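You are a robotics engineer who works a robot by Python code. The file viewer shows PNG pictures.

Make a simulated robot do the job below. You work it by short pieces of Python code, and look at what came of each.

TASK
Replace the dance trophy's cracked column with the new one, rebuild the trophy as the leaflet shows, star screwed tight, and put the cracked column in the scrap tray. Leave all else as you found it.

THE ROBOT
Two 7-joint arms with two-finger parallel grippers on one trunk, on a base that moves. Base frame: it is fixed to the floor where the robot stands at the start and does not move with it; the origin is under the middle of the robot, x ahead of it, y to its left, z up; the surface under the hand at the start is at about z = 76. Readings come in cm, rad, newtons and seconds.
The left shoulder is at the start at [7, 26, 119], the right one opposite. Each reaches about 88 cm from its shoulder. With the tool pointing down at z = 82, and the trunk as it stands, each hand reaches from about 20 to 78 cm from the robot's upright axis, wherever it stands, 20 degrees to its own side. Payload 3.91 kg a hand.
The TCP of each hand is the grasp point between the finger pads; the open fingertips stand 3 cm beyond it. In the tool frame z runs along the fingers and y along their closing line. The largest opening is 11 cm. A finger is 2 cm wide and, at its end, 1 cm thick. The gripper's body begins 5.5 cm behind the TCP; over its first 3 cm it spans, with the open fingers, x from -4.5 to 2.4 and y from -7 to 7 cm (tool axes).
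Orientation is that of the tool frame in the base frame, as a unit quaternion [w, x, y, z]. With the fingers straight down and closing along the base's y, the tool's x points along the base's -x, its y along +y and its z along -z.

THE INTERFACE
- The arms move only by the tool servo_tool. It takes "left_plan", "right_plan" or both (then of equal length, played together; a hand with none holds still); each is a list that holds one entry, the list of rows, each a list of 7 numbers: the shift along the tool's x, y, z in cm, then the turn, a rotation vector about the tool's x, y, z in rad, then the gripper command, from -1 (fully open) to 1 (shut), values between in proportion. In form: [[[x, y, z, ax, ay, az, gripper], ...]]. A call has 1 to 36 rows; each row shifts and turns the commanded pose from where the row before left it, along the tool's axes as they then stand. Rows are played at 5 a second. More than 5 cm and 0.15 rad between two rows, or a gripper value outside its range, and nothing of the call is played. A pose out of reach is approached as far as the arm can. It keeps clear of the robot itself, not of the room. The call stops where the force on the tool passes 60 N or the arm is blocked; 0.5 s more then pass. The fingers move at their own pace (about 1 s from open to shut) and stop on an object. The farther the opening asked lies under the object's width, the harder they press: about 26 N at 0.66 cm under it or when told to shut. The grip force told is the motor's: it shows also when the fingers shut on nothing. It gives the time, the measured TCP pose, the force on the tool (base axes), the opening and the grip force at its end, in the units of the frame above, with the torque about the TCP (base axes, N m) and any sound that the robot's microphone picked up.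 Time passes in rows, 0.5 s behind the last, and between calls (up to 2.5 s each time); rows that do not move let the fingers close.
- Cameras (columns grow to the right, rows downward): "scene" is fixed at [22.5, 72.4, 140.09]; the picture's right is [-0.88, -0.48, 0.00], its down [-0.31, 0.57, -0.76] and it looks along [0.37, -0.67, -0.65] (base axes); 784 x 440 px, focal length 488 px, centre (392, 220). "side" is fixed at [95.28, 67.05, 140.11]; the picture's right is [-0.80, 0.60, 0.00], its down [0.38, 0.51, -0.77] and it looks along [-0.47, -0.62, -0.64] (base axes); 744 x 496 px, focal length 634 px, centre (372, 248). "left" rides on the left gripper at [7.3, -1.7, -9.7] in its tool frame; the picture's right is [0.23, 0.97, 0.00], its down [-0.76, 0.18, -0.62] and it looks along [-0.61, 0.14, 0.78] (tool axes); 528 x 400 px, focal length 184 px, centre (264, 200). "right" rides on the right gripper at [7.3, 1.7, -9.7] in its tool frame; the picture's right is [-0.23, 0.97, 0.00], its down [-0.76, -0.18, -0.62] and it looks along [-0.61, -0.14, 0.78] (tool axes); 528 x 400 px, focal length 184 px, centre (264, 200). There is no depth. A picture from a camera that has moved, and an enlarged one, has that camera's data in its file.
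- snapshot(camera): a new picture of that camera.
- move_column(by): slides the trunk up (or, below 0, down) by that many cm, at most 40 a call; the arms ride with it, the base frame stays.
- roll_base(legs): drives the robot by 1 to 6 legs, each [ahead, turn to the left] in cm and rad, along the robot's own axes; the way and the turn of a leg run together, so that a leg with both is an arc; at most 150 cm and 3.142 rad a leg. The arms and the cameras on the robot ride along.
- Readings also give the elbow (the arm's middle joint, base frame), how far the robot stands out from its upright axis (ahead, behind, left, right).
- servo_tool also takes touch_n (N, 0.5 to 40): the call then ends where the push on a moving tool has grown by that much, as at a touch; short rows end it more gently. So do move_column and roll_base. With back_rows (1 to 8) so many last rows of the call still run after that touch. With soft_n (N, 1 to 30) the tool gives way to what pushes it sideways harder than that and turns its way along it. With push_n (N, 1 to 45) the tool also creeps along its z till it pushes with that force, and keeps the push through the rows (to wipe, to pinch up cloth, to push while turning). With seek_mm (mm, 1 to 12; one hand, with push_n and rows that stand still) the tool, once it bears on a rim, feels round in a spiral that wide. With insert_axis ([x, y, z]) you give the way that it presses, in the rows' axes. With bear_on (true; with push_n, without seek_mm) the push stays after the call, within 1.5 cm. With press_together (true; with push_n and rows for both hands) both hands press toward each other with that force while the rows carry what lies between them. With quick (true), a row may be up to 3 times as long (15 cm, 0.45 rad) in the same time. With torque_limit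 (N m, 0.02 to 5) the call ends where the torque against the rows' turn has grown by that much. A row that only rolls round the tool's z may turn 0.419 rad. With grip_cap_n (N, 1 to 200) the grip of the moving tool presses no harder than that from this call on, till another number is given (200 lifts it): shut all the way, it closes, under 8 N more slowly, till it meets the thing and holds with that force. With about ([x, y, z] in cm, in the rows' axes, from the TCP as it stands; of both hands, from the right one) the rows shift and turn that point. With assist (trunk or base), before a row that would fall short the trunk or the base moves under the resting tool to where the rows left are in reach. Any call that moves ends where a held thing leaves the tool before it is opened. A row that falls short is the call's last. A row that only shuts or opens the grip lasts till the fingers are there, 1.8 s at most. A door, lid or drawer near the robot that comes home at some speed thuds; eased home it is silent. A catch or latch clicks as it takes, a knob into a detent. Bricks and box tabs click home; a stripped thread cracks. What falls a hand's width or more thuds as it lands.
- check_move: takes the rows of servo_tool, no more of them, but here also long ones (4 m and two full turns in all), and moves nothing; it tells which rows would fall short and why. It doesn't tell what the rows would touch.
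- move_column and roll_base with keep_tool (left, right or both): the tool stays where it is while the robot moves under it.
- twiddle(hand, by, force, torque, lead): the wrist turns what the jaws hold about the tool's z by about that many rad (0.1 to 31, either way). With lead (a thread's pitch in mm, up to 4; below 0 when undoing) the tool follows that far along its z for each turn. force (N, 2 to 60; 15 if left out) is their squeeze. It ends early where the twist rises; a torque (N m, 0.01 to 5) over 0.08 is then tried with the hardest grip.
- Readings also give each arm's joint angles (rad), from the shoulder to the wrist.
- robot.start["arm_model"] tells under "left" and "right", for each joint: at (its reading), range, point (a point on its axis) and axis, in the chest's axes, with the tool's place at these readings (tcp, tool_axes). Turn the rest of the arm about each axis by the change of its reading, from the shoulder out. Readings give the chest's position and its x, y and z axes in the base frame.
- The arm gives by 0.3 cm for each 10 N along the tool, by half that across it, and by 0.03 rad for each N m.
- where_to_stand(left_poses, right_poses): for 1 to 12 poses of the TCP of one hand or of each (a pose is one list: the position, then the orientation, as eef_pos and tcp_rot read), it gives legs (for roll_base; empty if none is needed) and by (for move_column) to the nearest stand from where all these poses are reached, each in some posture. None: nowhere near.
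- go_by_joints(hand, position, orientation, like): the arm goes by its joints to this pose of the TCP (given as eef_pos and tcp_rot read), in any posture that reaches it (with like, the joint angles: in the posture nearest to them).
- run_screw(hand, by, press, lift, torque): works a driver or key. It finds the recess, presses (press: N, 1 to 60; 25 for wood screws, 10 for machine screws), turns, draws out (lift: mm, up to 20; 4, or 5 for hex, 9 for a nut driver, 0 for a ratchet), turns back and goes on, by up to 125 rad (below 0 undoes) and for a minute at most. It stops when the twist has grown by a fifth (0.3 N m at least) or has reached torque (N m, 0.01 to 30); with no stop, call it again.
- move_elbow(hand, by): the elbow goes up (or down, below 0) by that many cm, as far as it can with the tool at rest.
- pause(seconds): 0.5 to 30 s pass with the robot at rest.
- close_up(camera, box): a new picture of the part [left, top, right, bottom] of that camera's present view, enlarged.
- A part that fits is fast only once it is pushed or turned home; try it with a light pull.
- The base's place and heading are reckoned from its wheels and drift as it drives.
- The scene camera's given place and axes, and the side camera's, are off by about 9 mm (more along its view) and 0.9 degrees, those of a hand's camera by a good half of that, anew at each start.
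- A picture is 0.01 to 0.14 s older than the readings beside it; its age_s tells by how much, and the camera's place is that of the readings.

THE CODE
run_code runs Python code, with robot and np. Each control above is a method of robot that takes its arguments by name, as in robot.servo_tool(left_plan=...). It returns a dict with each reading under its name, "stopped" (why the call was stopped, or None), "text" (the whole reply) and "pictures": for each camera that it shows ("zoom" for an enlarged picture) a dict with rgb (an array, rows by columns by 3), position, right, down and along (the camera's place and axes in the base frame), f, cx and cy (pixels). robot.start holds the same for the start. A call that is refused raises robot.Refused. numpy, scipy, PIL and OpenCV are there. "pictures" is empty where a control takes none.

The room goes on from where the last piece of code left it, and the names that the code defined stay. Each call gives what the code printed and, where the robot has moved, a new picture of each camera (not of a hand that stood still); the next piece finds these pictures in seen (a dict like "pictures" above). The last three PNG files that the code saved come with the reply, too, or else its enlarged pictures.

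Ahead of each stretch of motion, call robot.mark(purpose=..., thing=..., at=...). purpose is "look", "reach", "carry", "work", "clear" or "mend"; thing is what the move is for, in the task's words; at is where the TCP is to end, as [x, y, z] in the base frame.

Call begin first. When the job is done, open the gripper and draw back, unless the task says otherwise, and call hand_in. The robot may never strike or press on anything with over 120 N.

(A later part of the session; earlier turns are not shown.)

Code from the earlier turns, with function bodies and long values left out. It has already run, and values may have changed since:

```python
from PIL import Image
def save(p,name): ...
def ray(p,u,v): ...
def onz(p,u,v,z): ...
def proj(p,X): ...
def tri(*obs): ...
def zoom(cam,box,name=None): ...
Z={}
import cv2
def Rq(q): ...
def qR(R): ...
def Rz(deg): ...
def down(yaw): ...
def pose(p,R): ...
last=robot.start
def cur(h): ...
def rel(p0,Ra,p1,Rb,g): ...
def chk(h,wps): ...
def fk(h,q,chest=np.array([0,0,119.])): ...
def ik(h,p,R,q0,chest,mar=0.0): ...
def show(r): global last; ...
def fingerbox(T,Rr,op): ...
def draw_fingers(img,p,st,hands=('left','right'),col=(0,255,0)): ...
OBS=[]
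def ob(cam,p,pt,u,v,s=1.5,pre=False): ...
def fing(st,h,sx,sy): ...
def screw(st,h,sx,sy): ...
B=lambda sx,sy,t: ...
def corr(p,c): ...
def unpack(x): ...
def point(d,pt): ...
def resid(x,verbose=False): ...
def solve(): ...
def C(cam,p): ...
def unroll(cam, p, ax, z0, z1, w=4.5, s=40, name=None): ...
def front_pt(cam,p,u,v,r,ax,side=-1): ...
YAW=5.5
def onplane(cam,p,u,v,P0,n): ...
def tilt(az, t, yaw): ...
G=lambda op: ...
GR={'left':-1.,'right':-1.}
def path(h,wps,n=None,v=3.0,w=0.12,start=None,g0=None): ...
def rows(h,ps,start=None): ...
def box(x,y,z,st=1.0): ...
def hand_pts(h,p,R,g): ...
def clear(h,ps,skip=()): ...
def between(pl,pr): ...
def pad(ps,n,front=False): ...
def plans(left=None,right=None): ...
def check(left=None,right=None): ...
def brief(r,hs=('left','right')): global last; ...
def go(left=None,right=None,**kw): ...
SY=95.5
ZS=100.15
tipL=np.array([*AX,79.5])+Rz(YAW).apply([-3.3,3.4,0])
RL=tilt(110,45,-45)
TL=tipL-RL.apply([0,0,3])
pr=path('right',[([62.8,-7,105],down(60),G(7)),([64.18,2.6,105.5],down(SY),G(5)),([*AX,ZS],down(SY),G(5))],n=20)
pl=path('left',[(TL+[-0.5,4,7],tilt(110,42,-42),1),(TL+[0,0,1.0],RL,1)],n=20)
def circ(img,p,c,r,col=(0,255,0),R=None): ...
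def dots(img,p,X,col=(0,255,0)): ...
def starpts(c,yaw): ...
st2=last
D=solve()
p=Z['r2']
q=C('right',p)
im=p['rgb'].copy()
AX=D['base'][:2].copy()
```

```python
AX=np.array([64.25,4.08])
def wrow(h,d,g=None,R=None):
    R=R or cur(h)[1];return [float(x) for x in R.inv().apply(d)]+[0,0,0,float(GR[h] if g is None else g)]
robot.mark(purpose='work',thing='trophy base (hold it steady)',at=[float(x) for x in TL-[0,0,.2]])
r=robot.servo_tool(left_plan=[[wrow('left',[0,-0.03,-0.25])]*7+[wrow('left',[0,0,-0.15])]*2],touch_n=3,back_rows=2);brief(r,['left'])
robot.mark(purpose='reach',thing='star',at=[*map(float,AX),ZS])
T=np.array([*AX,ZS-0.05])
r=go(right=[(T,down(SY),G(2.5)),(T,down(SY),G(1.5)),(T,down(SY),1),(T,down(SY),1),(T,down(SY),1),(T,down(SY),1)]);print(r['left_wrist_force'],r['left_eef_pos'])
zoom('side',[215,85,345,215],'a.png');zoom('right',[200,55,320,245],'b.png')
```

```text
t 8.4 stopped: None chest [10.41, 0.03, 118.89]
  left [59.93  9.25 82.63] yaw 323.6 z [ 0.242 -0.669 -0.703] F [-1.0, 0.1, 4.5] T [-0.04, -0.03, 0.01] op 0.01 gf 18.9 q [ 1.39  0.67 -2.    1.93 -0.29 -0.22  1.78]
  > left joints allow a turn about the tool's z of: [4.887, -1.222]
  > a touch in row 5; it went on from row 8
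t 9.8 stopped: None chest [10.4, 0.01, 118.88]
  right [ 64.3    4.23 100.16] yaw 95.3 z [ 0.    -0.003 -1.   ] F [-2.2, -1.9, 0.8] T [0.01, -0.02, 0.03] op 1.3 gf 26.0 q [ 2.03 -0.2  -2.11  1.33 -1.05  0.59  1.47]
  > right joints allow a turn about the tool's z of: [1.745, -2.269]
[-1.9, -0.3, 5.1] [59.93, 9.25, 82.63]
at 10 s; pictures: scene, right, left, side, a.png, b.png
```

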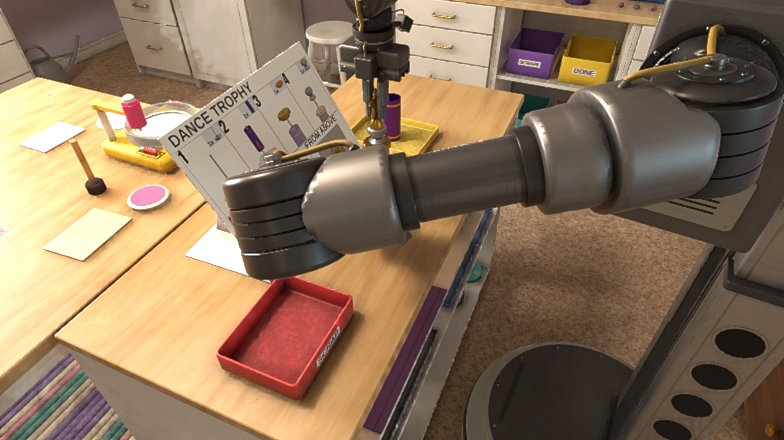

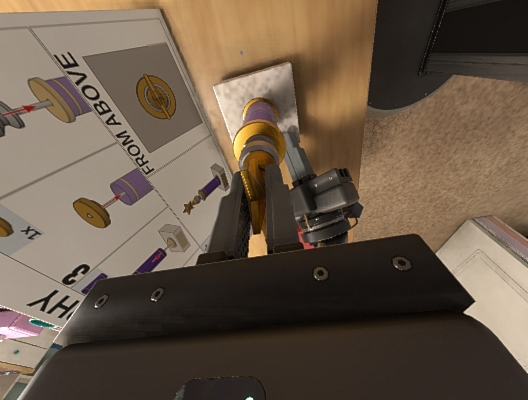

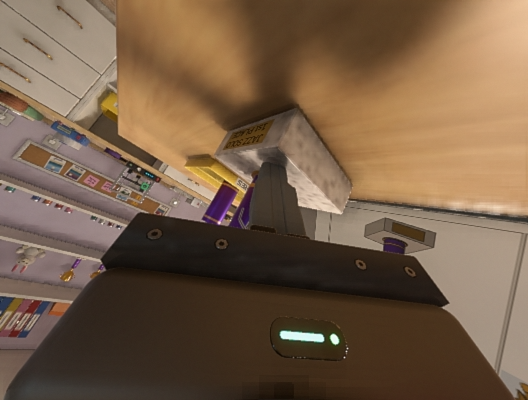

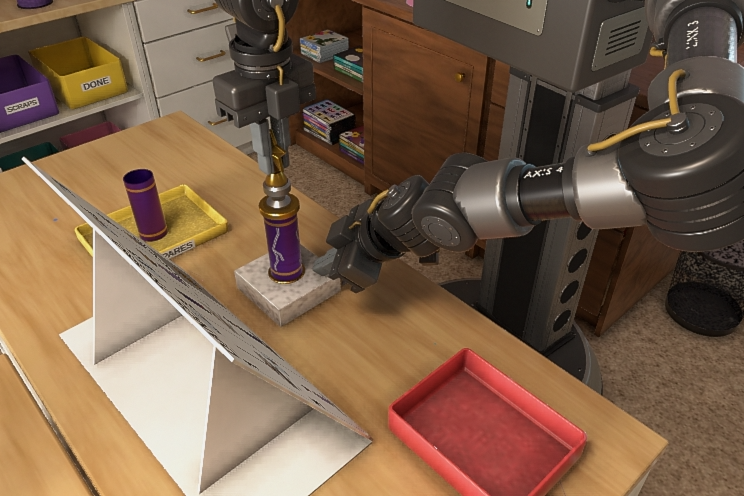

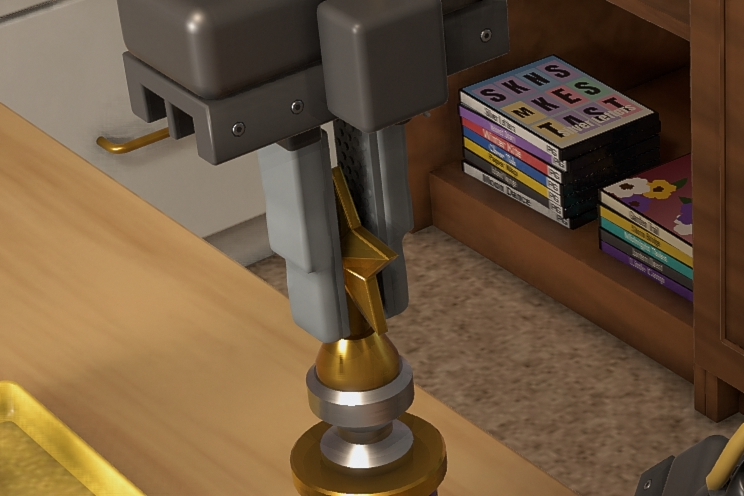

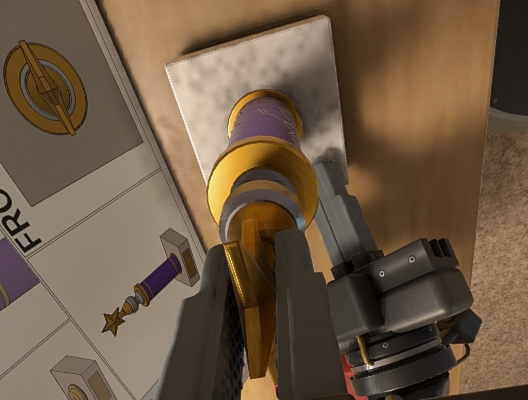

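```python
robot.mark(purpose='work',thing='star (unscrew it, base held)',at=[*map(float,AX),ZS])
r=robot.servo_tool(left_plan=[[wrow('left',[0,0,-0.18])]*2]);brief(r,['left'])
turned=0
for i in range(3):
    r=robot.servo_tool(right_plan=[[[0,0,0,0,0,-0.06,1]]*2],torque_limit=0.6);brief(r,['right']);turned+=0.12;print('   left',r['left_wrist_force'])
    if r['stopped'] or abs(r['right_wrist_torque'][2])>0.6: break
zoom('side',[215,85,365,330],'a.png');zoom('right',[200,55,320,245],'b.png')
```

```text
t 10.4 stopped: None chest [10.32, 0.02, 118.78]
  left [59.93  9.26 82.61] yaw 323.7 z [ 0.243 -0.671 -0.7  ] F [-3.3, 3.2, 13.9] T [-0.06, -0.01, -0.01] op 0.01 gf 18.9 q [ 1.39  0.67 -2.    1.93 -0.28 -0.21  1.77]
  > left joints allow a turn about the tool's z of: [4.887, -1.222]
t 11.2 stopped: None chest [10.34, 0.02, 118.77]
  right [ 64.29   4.22 100.15] yaw 102.3 z [ 0.006  0.001 -1.   ] F [3.9, -1.2, 0.9] T [0.0, 0.0, -0.08] op 1.3 gf 25.7 q [ 2.04 -0.2  -2.13  1.35 -1.02  0.59  1.37]
  > right joints allow a turn about the tool's z of: [1.745, -2.094]
   left [-3.3, 1.9, 13.0]
t 12.0 stopped: None chest [10.33, 0.07, 118.77]
  right [ 64.3    4.24 100.15] yaw 108.6 z [ 0.001  0.004 -1.   ] F [1.9, 2.1, 0.3] T [-0.02, 0.04, -0.32] op 1.31 gf 25.9 q [ 2.05 -0.2  -2.14  1.35 -1.    0.6   1.27]
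  > right joints allow a turn about the tool's z of: [1.92, -1.92]
   left [-4.0, 2.2, 13.0]
t 12.8 stopped: None chest [10.35, 0.05, 118.76]
  right [ 64.3    4.24 100.15] yaw 115.6 z [ 0.001  0.002 -1.   ] F [3.5, 0.2, -0.1] T [0.03, 0.04, -0.31] op 1.31 gf 25.6 q [ 2.06 -0.21 -2.16  1.35 -0.97  0.61  1.16]
  > right joints allow a turn about the tool's z of: [2.094, -1.92]
   left [-4.3, 3.1, 12.5]
at 13 s; pictures: scene, right, side, a.png, b.png
```

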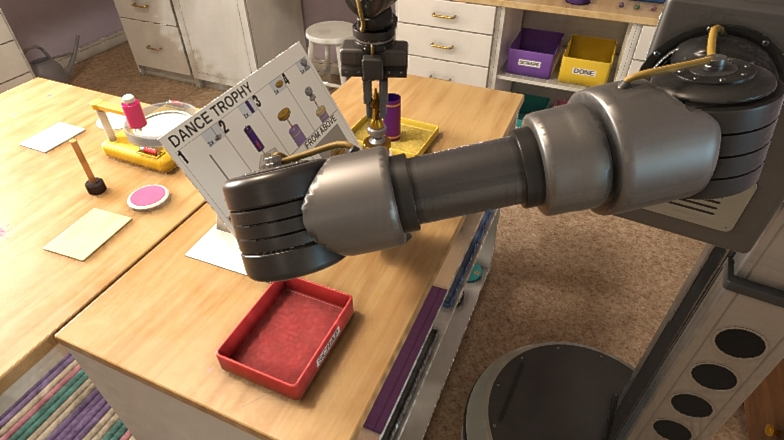

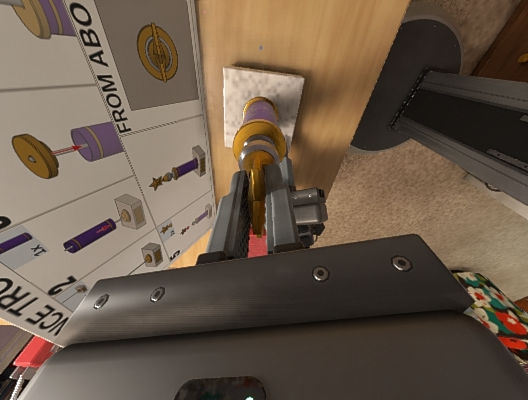

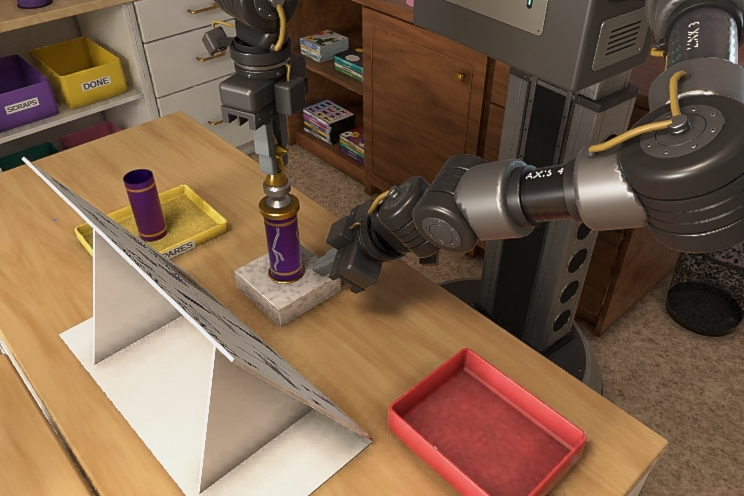

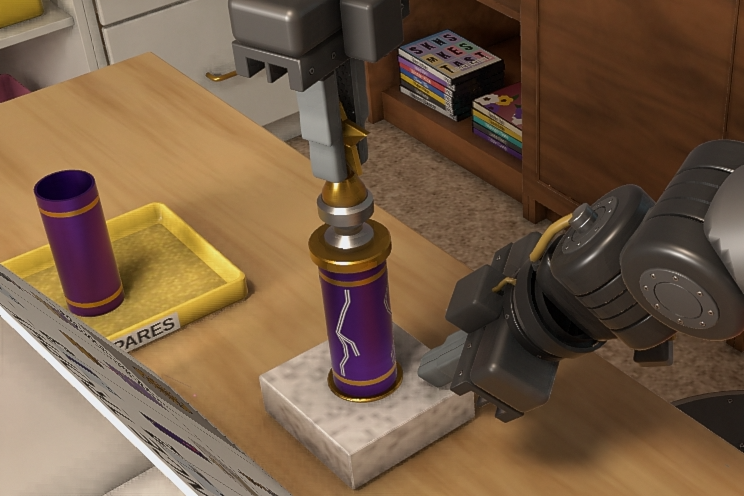

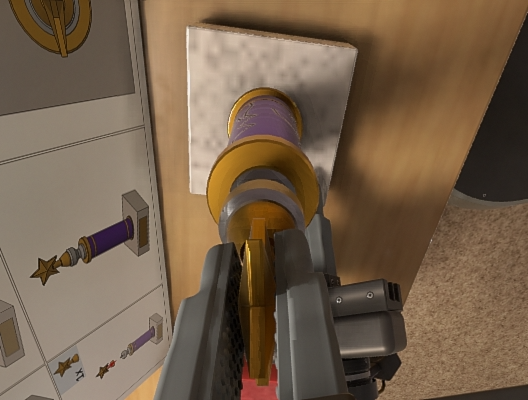

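```python
def yaw_of(h):
    x=cur(h)[1].apply([-1,0,0]);return np.degrees(np.arctan2(x[1],x[0]))%360
def roll_rows(a,g,mx=0.36):
    n=int(np.ceil(abs(a)/mx))+1
    w=np.ones(n);w[0]=w[-1]=0.5;w=w/w.sum()*a
    return [[0,0,0,0,0,float(x),float(g)] for x in w]
a=-np.radians(286.5-yaw_of('right'))
rw=roll_rows(a,1,0.3)+[[0,0,-0.15,0,0,0,1]]
print(robot.check_move(right_plan=[rw])['text'])
r=robot.servo_tool(right_plan=[rw]);brief(r,['right']);print('   left',r['left_wrist_force'])
Z['s3']=zoom('side',[215,85,365,330],'a.png');Z['r3']=zoom('right',[200,55,320,245],'b.png');st3=last
```

```text
every row is in reach
t 15.4 stopped: None chest [10.47, 0.07, 118.76]
  right [ 64.28   4.27 100.2 ] yaw 286.8 z [ 0.006  0.001 -1.   ] F [4.0, -0.6, -0.7] T [-0.03, -0.01, -0.04] op 1.3 gf 25.6 q [ 2.08 -0.22 -2.2   1.37 -0.92  0.63 -1.8 ]
  > right joints allow a turn about the tool's z of: [5.061, -1.396]
   left [-4.4, 2.9, 14.9]
at 15 s; pictures: scene, right, side, a.png, b.png
```

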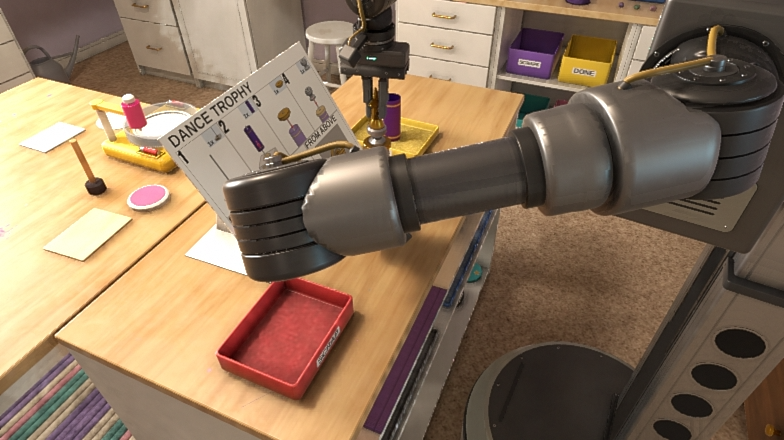

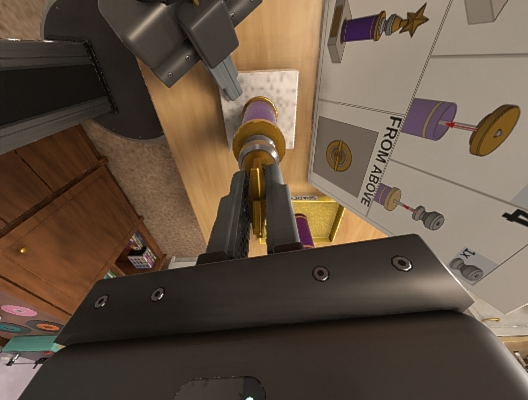

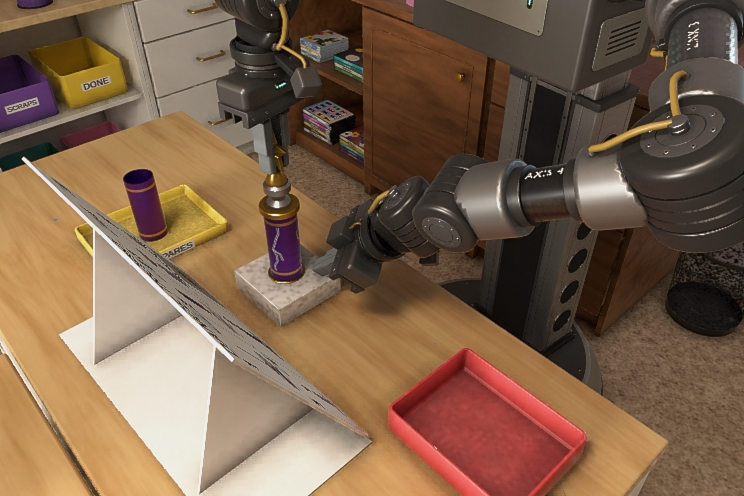

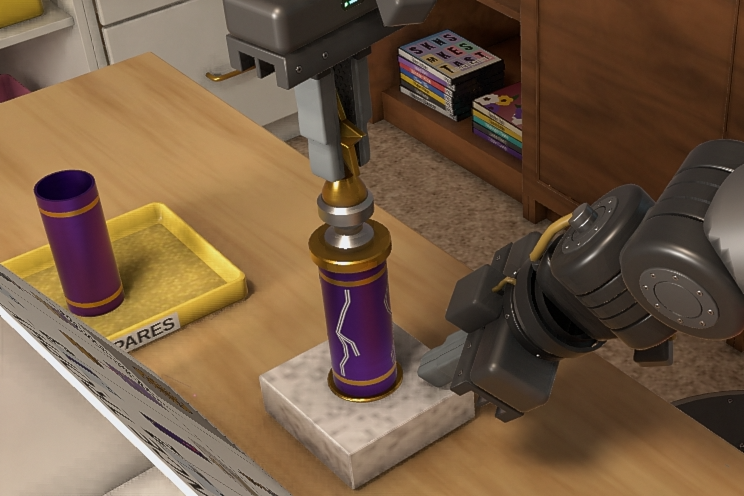

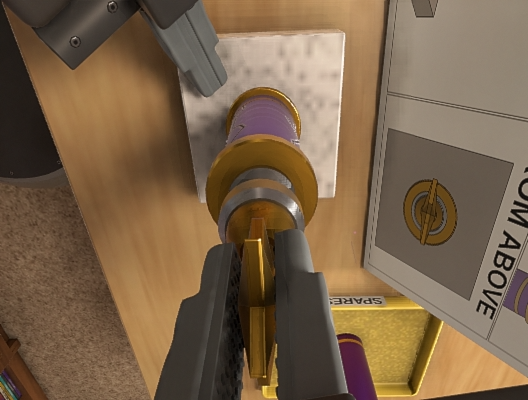

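```python
def still(g,n=1): return [[0,0,0,0,0,0,float(g)] for _ in range(n)]
def unstroke(drop,pull=0.35):
    OP=G(7.2)
    rw=still(OP)+[[0,0,drop,0,0,0,OP]]+roll_rows(np.pi,OP,0.4)+still(OP)+still(1)+roll_rows(-np.pi,1,0.4)+[[0,0,-pull,0,0,0,1]]+still(1,2)
    r=robot.servo_tool(right_plan=[rw]);brief(r,['right']);print('   left',r['left_wrist_force']);return r
r=unstroke(0.09)
Z['s4']=zoom('side',[240,125,320,215],'a.png');Z['r4']=zoom('right',[200,55,320,245],'b.png')
```

```text
t 22.4 stopped: None chest [10.51, 0.05, 118.74]
  right [ 64.22   4.06 100.48] yaw 287.2 z [ 0.    -0.003 -1.   ] F [3.5, -1.5, -8.7] T [0.05, -0.06, -0.05] op 1.3 gf 25.9 q [ 2.09 -0.22 -2.2   1.36 -0.93  0.63 -1.81]
  > right joints allow a turn about the tool's z of: [5.061, -1.396]
   left [-4.4, 3.1, 13.8]
at 22 s; pictures: scene, side, a.png, b.png
```

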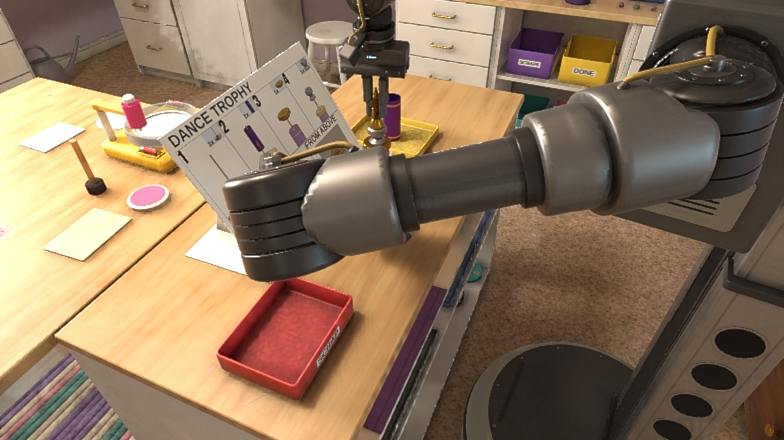

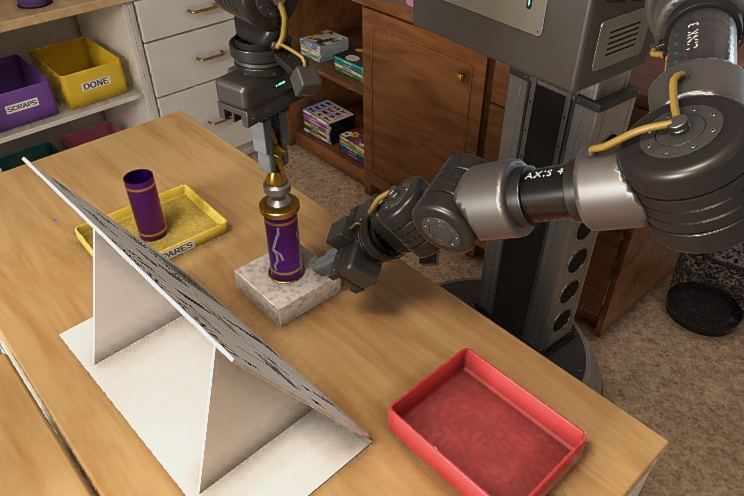

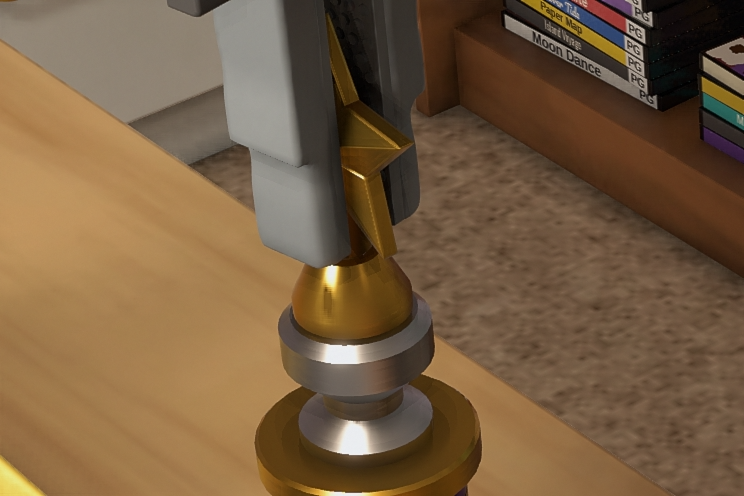

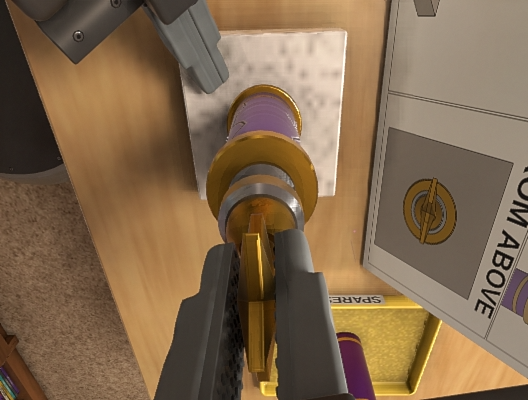

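```python
half=2;drop=0.29
for i in range(2):
    r=unstroke(drop,0.25);half+=1;drop=0.19
    if r['stopped'] or r['right_wrist_force'][2]>-2.5: break
print('half turns',half)
Z['s5']=zoom('side',[240,125,320,215],'a.png');Z['r5']=zoom('right',[200,55,320,245],'b.png')
```

```text
t 29.9 stopped: None chest [10.44, 0.05, 118.77]
  right [ 64.28   4.16 100.45] yaw 287.2 z [-0.001 -0.002 -1.   ] F [0.5, -1.5, -1.4] T [-0.03, 0.02, 0.06] op 1.3 gf 25.8 q [ 2.08 -0.22 -2.19  1.35 -0.94  0.64 -1.82]
  > right joints allow a turn about the tool's z of: [5.061, -1.396]
   left [-2.9, 2.8, 12.7]
half turns 3
at 30 s; pictures: scene, side, a.png, b.png
```

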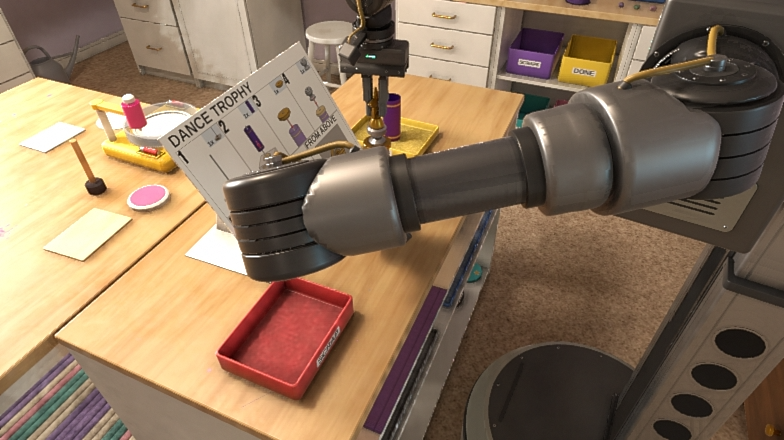

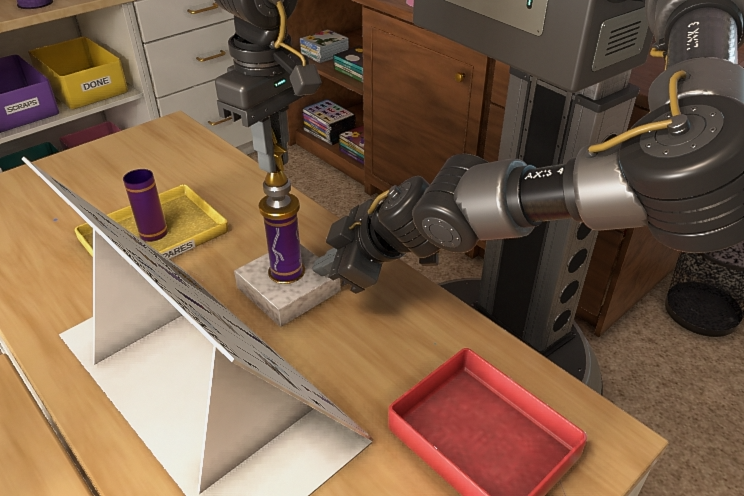

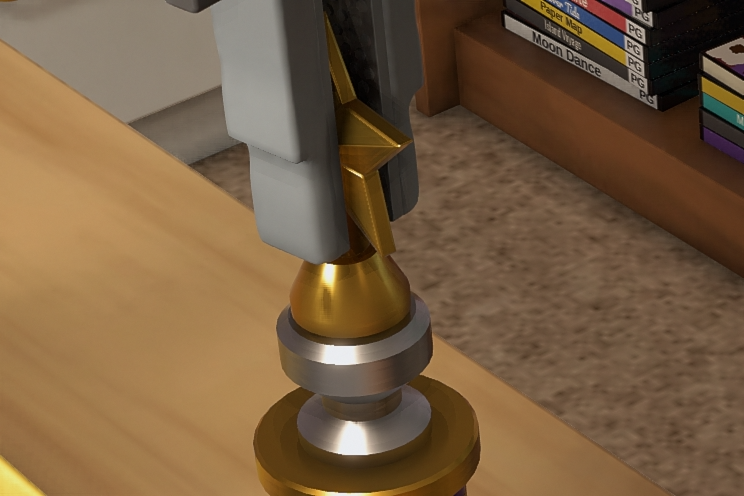

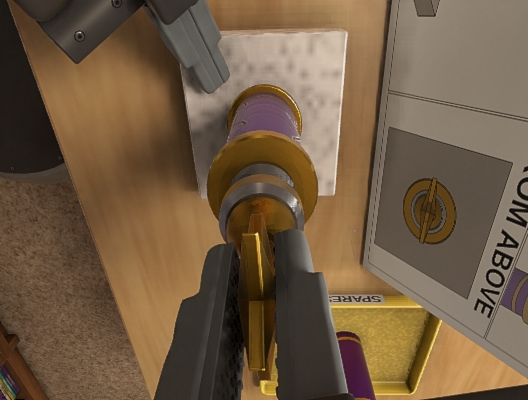

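```python
r=robot.servo_tool(right_plan=[[[0,0,-0.1,0,0,0,1]]*4+[[0,0,-0.4,0,0,0,1]]*4],touch_n=3);brief(r,['right']);print('   left',r['left_wrist_force'])
Z['s6']=zoom('side',[240,125,320,215],'a.png')
```

```text
t 30.9 stopped: stopped in row 2 (right hand): the force on the tool changed by as much as was asked; the commanded pose now lies on the row's line, as far along as the tool got chest [10.36, 0.02, 118.69]
  right [ 64.29   4.16 100.45] yaw 287.2 z [-0.002 -0.006 -1.   ] F [-1.6, -1.5, -0.8] T [0.0, 0.03, 0.02] op 1.3 gf 25.5 q [ 2.08 -0.22 -2.19  1.36 -0.94  0.64 -1.82]
  > right joints allow a turn about the tool's z of: [5.061, -1.396]
  > stopped in row 2 (right hand): the force on the tool changed by as much as was asked; the commanded pose now lies on the row's line, as far along as the tool got
   left [-0.4, -0.5, 1.2]
at 31 s; pictures: scene, side, a.png
```

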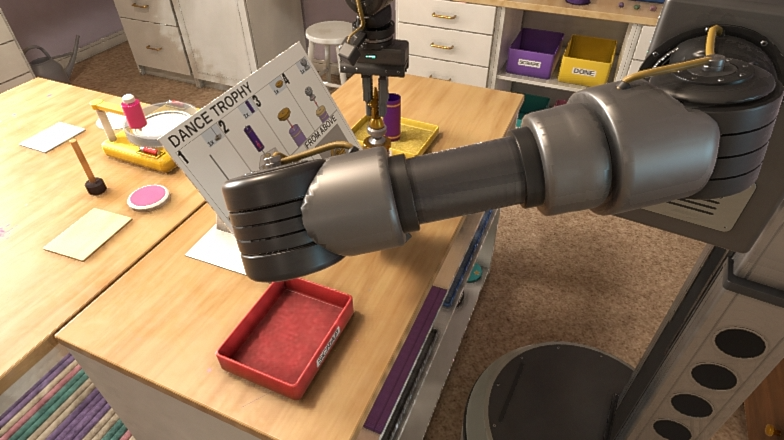

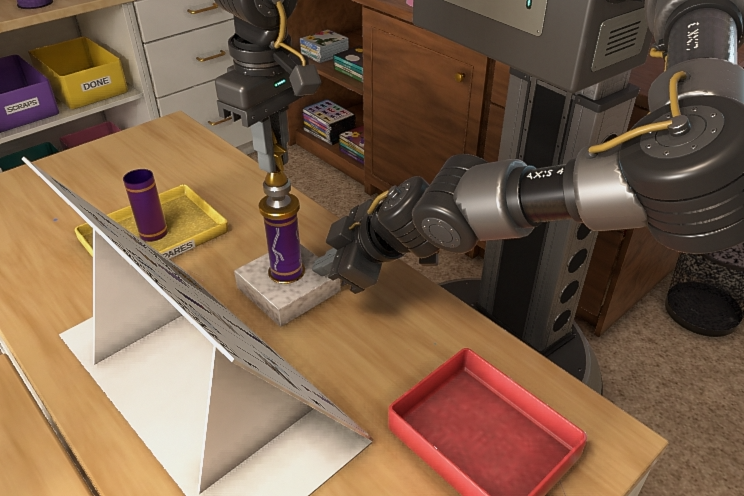

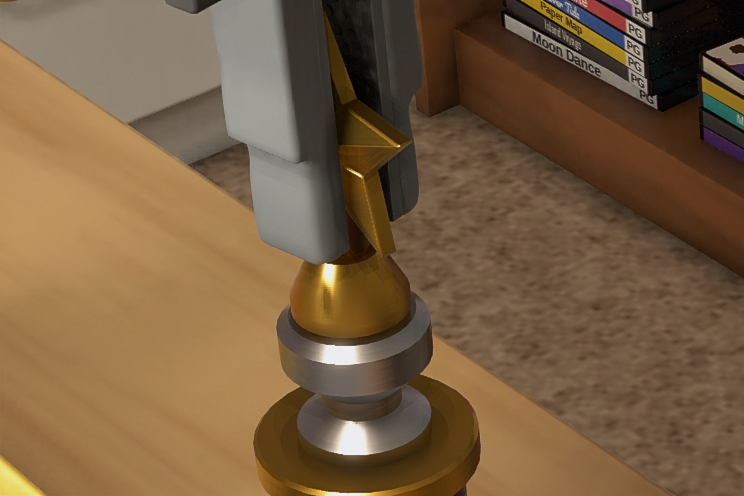

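```python
def star_rise():
    p=zoom('side',[240,125,320,215]);return p
for k,uv in [('si_top',(402,142)),('s4',(413,145)),('s5',(410,142))]:
    print(k,onplane('side',Z[k],*uv,np.array([*AX,0]),Rz(YAW).apply([1,0,0])))
drop=0.0
for i in range(2):
    r=unstroke(drop,0.35);half+=1;drop=0.28
    if r['stopped'] or r['right_wrist_force'][2]>-2.5: break
print('half turns',half)
Z['s7']=zoom('side',[240,125,320,215],'a.png');Z['r7']=zoom('right',[200,55,320,245],'b.png')
```

```text
si_top [ 63.955   7.14  100.829]
s4 [ 63.931   7.398 101.005]
s5 [ 63.941   7.294 101.036]
t 37.6 stopped: None chest [10.41, 0.05, 118.68]
  right [ 64.28   4.17 100.41] yaw 287.0 z [ 0.002 -0.001 -1.   ] F [-0.4, 0.9, -4.0] T [0.0, -0.02, 0.01] op 1.29 gf 25.8 q [ 2.08 -0.22 -2.18  1.36 -0.94  0.63 -1.81]
  > right joints allow a turn about the tool's z of: [5.061, -1.396]
   left [0.2, -0.3, 4.4]
t 44.7 stopped: None chest [10.53, 0.06, 118.63]
  right [ 64.23   4.14 100.62] yaw 286.9 z [ 0.    -0.003 -1.   ] F [-1.3, 0.5, -9.7] T [0.02, -0.02, 0.01] op 1.29 gf 26.4 q [ 2.09 -0.22 -2.2   1.36 -0.93  0.64 -1.8 ]
  > right joints allow a turn about the tool's z of: [5.061, -1.396]
   left [-0.8, -0.3, 4.1]
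half turns 5
at 45 s; pictures: scene, side, a.png, b.png
```

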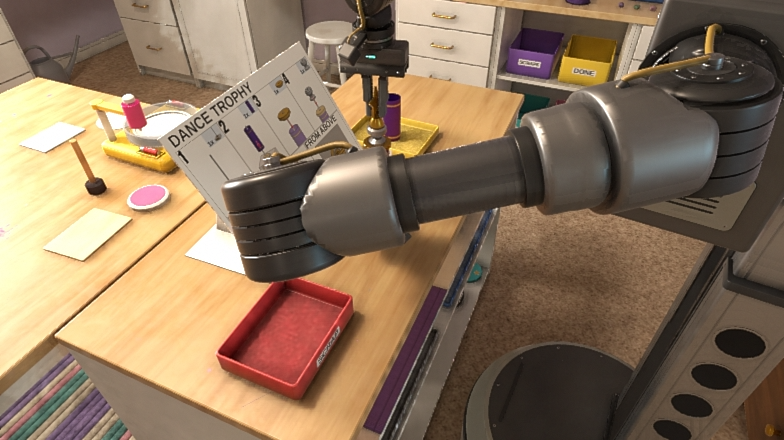

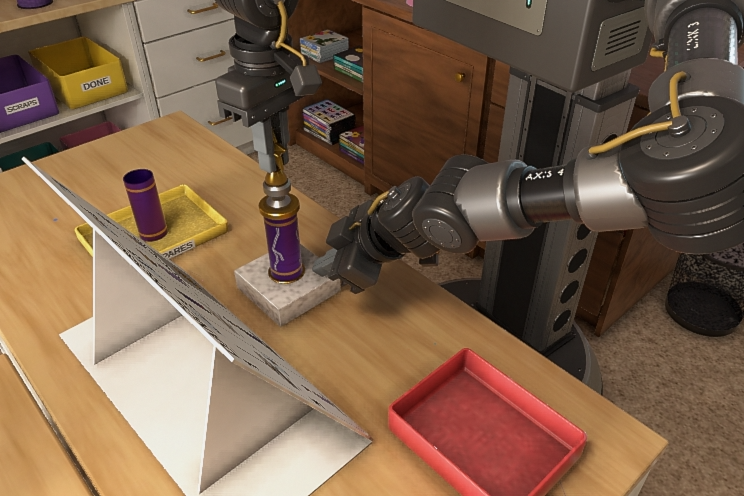

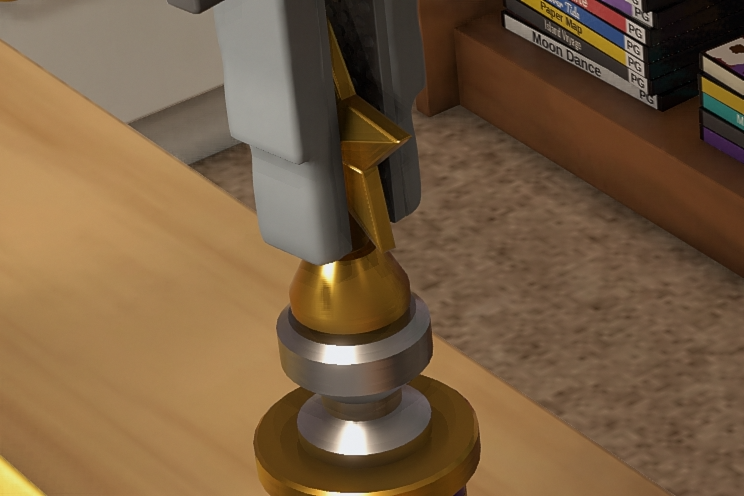

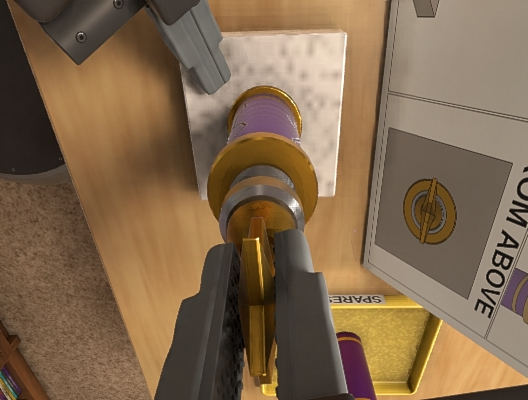

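```python
for i in range(3):
    r=unstroke(0.24,0.32);half+=1
    if r['stopped'] or r['right_wrist_force'][2]>-2.5: break
print('half turns',half)
Z['s8']=zoom('side',[240,125,320,215],'a.png');Z['r8']=zoom('right',[200,55,320,245],'b.png')
```

```text
t 52.4 stopped: None chest [10.52, 0.02, 119.03]
  right [ 64.17   4.11 100.78] yaw 287.2 z [-0.001 -0.002 -1.   ] F [-1.5, -2.6, -4.6] T [-0.08, -0.02, -0.05] op 1.3 gf 26.0 q [ 2.08 -0.22 -2.2   1.36 -0.93  0.64 -1.81]
  > right joints allow a turn about the tool's z of: [5.061, -1.396]
   left [-0.1, 0.0, 4.4]
t 59.8 stopped: None chest [10.37, 0.01, 119.1]
  right [ 64.21   4.18 100.84] yaw 287.4 z [-0.002 -0.003 -1.   ] F [-3.0, 0.0, -2.5] T [0.02, -0.08, 0.0] op 1.29 gf 25.8 q [ 2.08 -0.22 -2.19  1.36 -0.94  0.64 -1.82]
  > right joints allow a turn about the tool's z of: [5.061, -1.396]
   left [1.1, -0.1, 4.1]
t 67.1 stopped: None chest [10.51, 0.07, 118.87]
  right [ 64.21   4.2  101.15] yaw 287.0 z [-0.001 -0.002 -1.   ] F [-0.3, -0.4, 0.1] T [0.0, 0.02, 0.0] op 1.29 gf 25.9 q [ 2.09 -0.21 -2.18  1.36 -0.95  0.64 -1.82]
  > right joints allow a turn about the tool's z of: [5.061, -1.396]
   left [-0.4, -0.3, 4.1]
half turns 8
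at 67 s; pictures: scene, right, side, a.png, b.png
```

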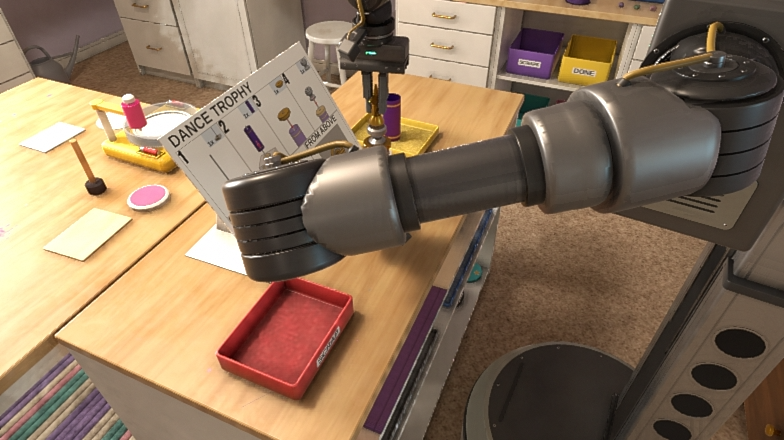

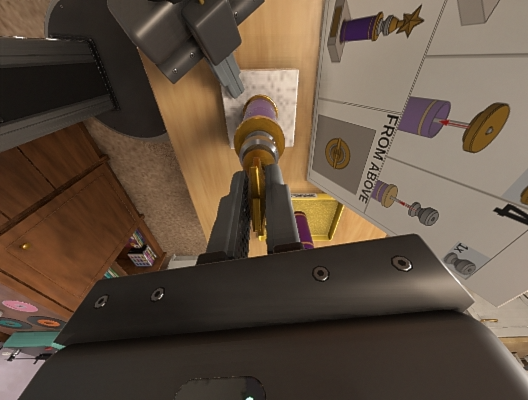

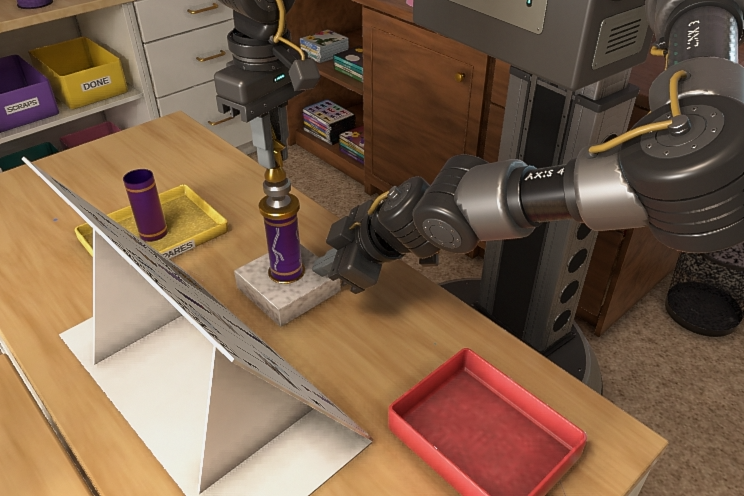

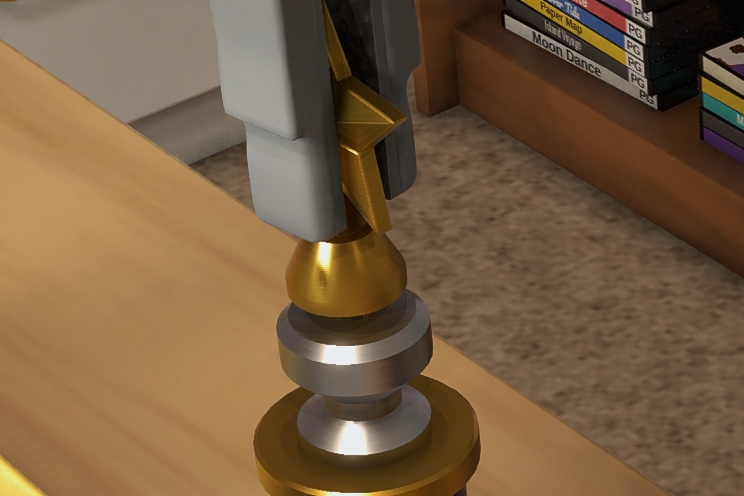

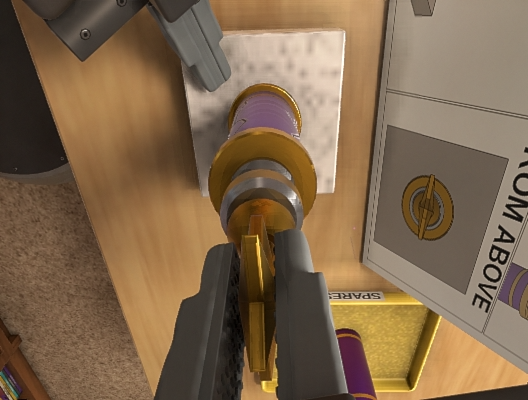

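```python
GR['right']=1.;GR['left']=1.
p0,Rs=cur('right');print(p0)
STAR_OFF=p0.copy();YS=287.0
PS=np.array([58.,-31.]);PR=np.array([56.5,-21.]);PLID=np.array([56.5,-11.5])
pr=path('right',[([*p0[:2],103.2],down(YS),1),([63.8,1.5,105],down(YS),1),([60,-18,98],down(YS),1),([*PS,86],down(YS),1),([*PS,82.2],down(YS),1)],n=24)
pl0=cur('left')[0]
WL=np.array([62,27,100.])
pl=path('left',[(pl0+[-0.2,1,2.5],RL,1),(WL,down(-45),G(7.5))],n=24)
check(pl,pr)
print(np.array([x[0] for x in pr[:8]]))
im=seen['side']['rgb'].copy();q=C('side',seen['side'])
for c in (PS,PR,PLID): circ(im,q,[*c,76.1],2.7)
Image.fromarray(im).save('a.png')
```

```text
[ 64.21   4.2  101.15]
every row is in reach
L 24 {'table': (3.7, 0), 'trophy': (1.3, 0), 'star': (4.4, 0), 'newcol': (28.4, 0), 'leaflet': (9.9, 0)}
R 24 {'table': (3.1, 23), 'trophy': (7.0, 0), 'star': (0.0, 0), 'newcol': (10.1, 23), 'leaflet': (15.9, 0)}
between 7.349944459428024
[[ 64.21    4.2   101.785]
 [ 64.208   4.189 103.309]
 [ 63.95    2.453 104.779]
 [ 63.616   0.416 104.961]
 [ 63.256  -1.563 104.715]
 [ 62.859  -3.612 104.27 ]
 [ 62.438  -5.706 103.654]
 [ 62.003  -7.822 102.899]]
at 67 s; pictures: scene, side, a.png
```

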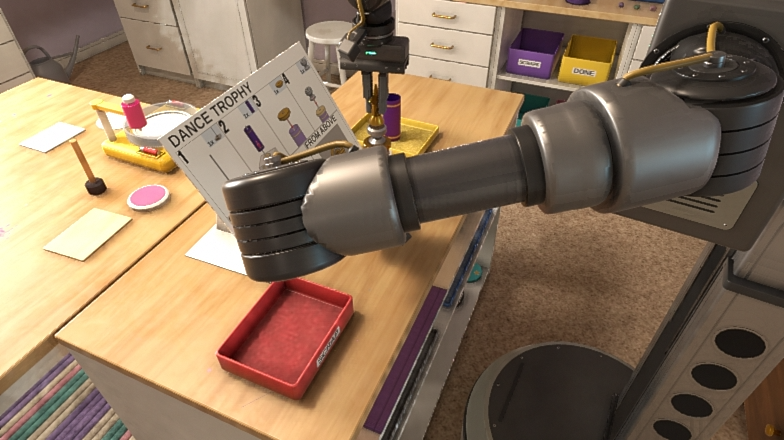

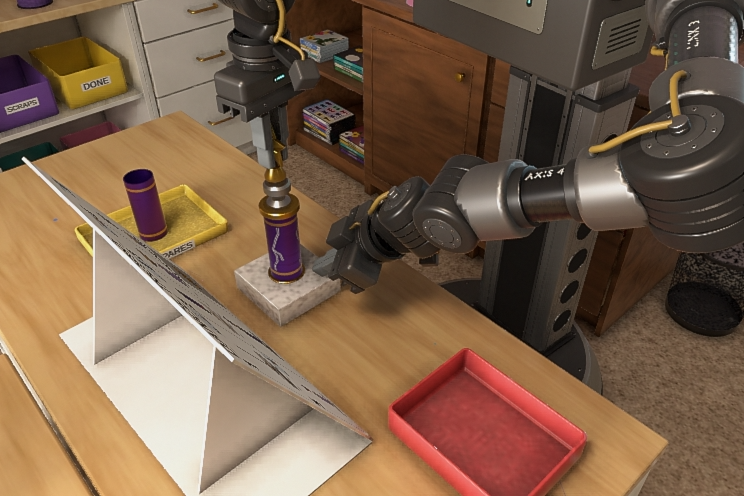

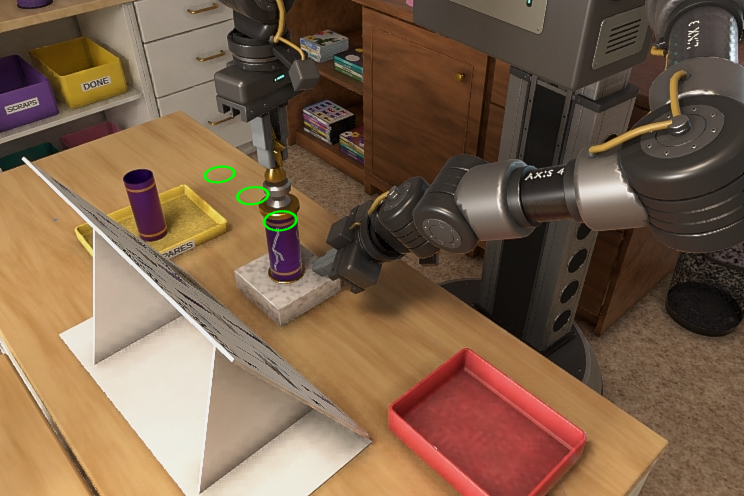

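```python
def vline(p,R,g,dzs): 
    out=[];p=np.array(p,float)
    for d in dzs: p=p+[0,0,d];out.append((p,R,g))
    return out
up=vline(p0,Rs,1,[0.3,0.6,0.9])
pr=up+path('right',[([*p0[:2],104.4],down(YS),1),([63.8,1.5,105.6],down(YS),1),([60,-18,98],down(YS),1),([*PS,86],down(YS),1),([*PS,82.1],down(YS),1)],n=21,start=up[-1][:2])
robot.mark(purpose='carry',thing='star (stand it on the table)',at=[*map(float,PS),81.3])
r=go(pl,pr)
if not r['stopped']:
    r=robot.servo_tool(right_plan=[[wrow('right',[0,0,-0.2])]*8],touch_n=2.0);brief(r,['right'])
Z['s9']=zoom('side',[180,120,270,195],'a.png');Z['s10']=zoom('side',[240,150,320,225],'b.png');Z['r9']=zoom('right',[200,95,320,245],'c.png')
```

```text
t 72.9 stopped: None chest [10.48, 0.02, 119.08]
  left [ 62.03  26.9  100.05] yaw 315.1 z [-0.     0.004 -1.   ] F [-0.6, 0.6, -0.5] T [0.01, -0.01, -0.01] op 7.54 gf 0.0 q [ 2.08  0.57 -2.14  1.87 -1.19  0.32  2.02]
  right [ 57.97 -31.08  81.94] yaw 287.0 z [ 0.  0. -1.] F [-0.8, -0.2, 0.1] T [-0.01, -0.01, 0.02] op 1.29 gf 26.1 q [ 1.68  0.7  -2.18  1.88 -1.04 -0.07 -2.3 ]
  > left joints allow a turn about the tool's z of: [5.061, -1.047]
  > right joints allow a turn about the tool's z of: [5.411, -0.698]
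t 74.6 stopped: stopped in row 6 (right hand): the force on the tool changed by as much as was asked; the commanded pose now lies on the row's line, as far along as the tool got chest [10.48, 0.03, 119.08]
  right [ 58.15 -31.13  81.24] yaw 287.0 z [ 0.  0. -1.] F [-0.8, -0.6, 0.8] T [-0.01, -0.02, -0.01] op 1.29 gf 25.8 q [ 1.66  0.7  -2.18  1.86 -1.03 -0.08 -2.31]
  > right joints allow a turn about the tool's z of: [5.411, -0.698]
  > stopped in row 6 (right hand): the force on the tool changed by as much as was asked; the commanded pose now lies on the row's line, as far along as the tool got
at 75 s; pictures: scene, right, left, side, a.png, b.png, c.png
```

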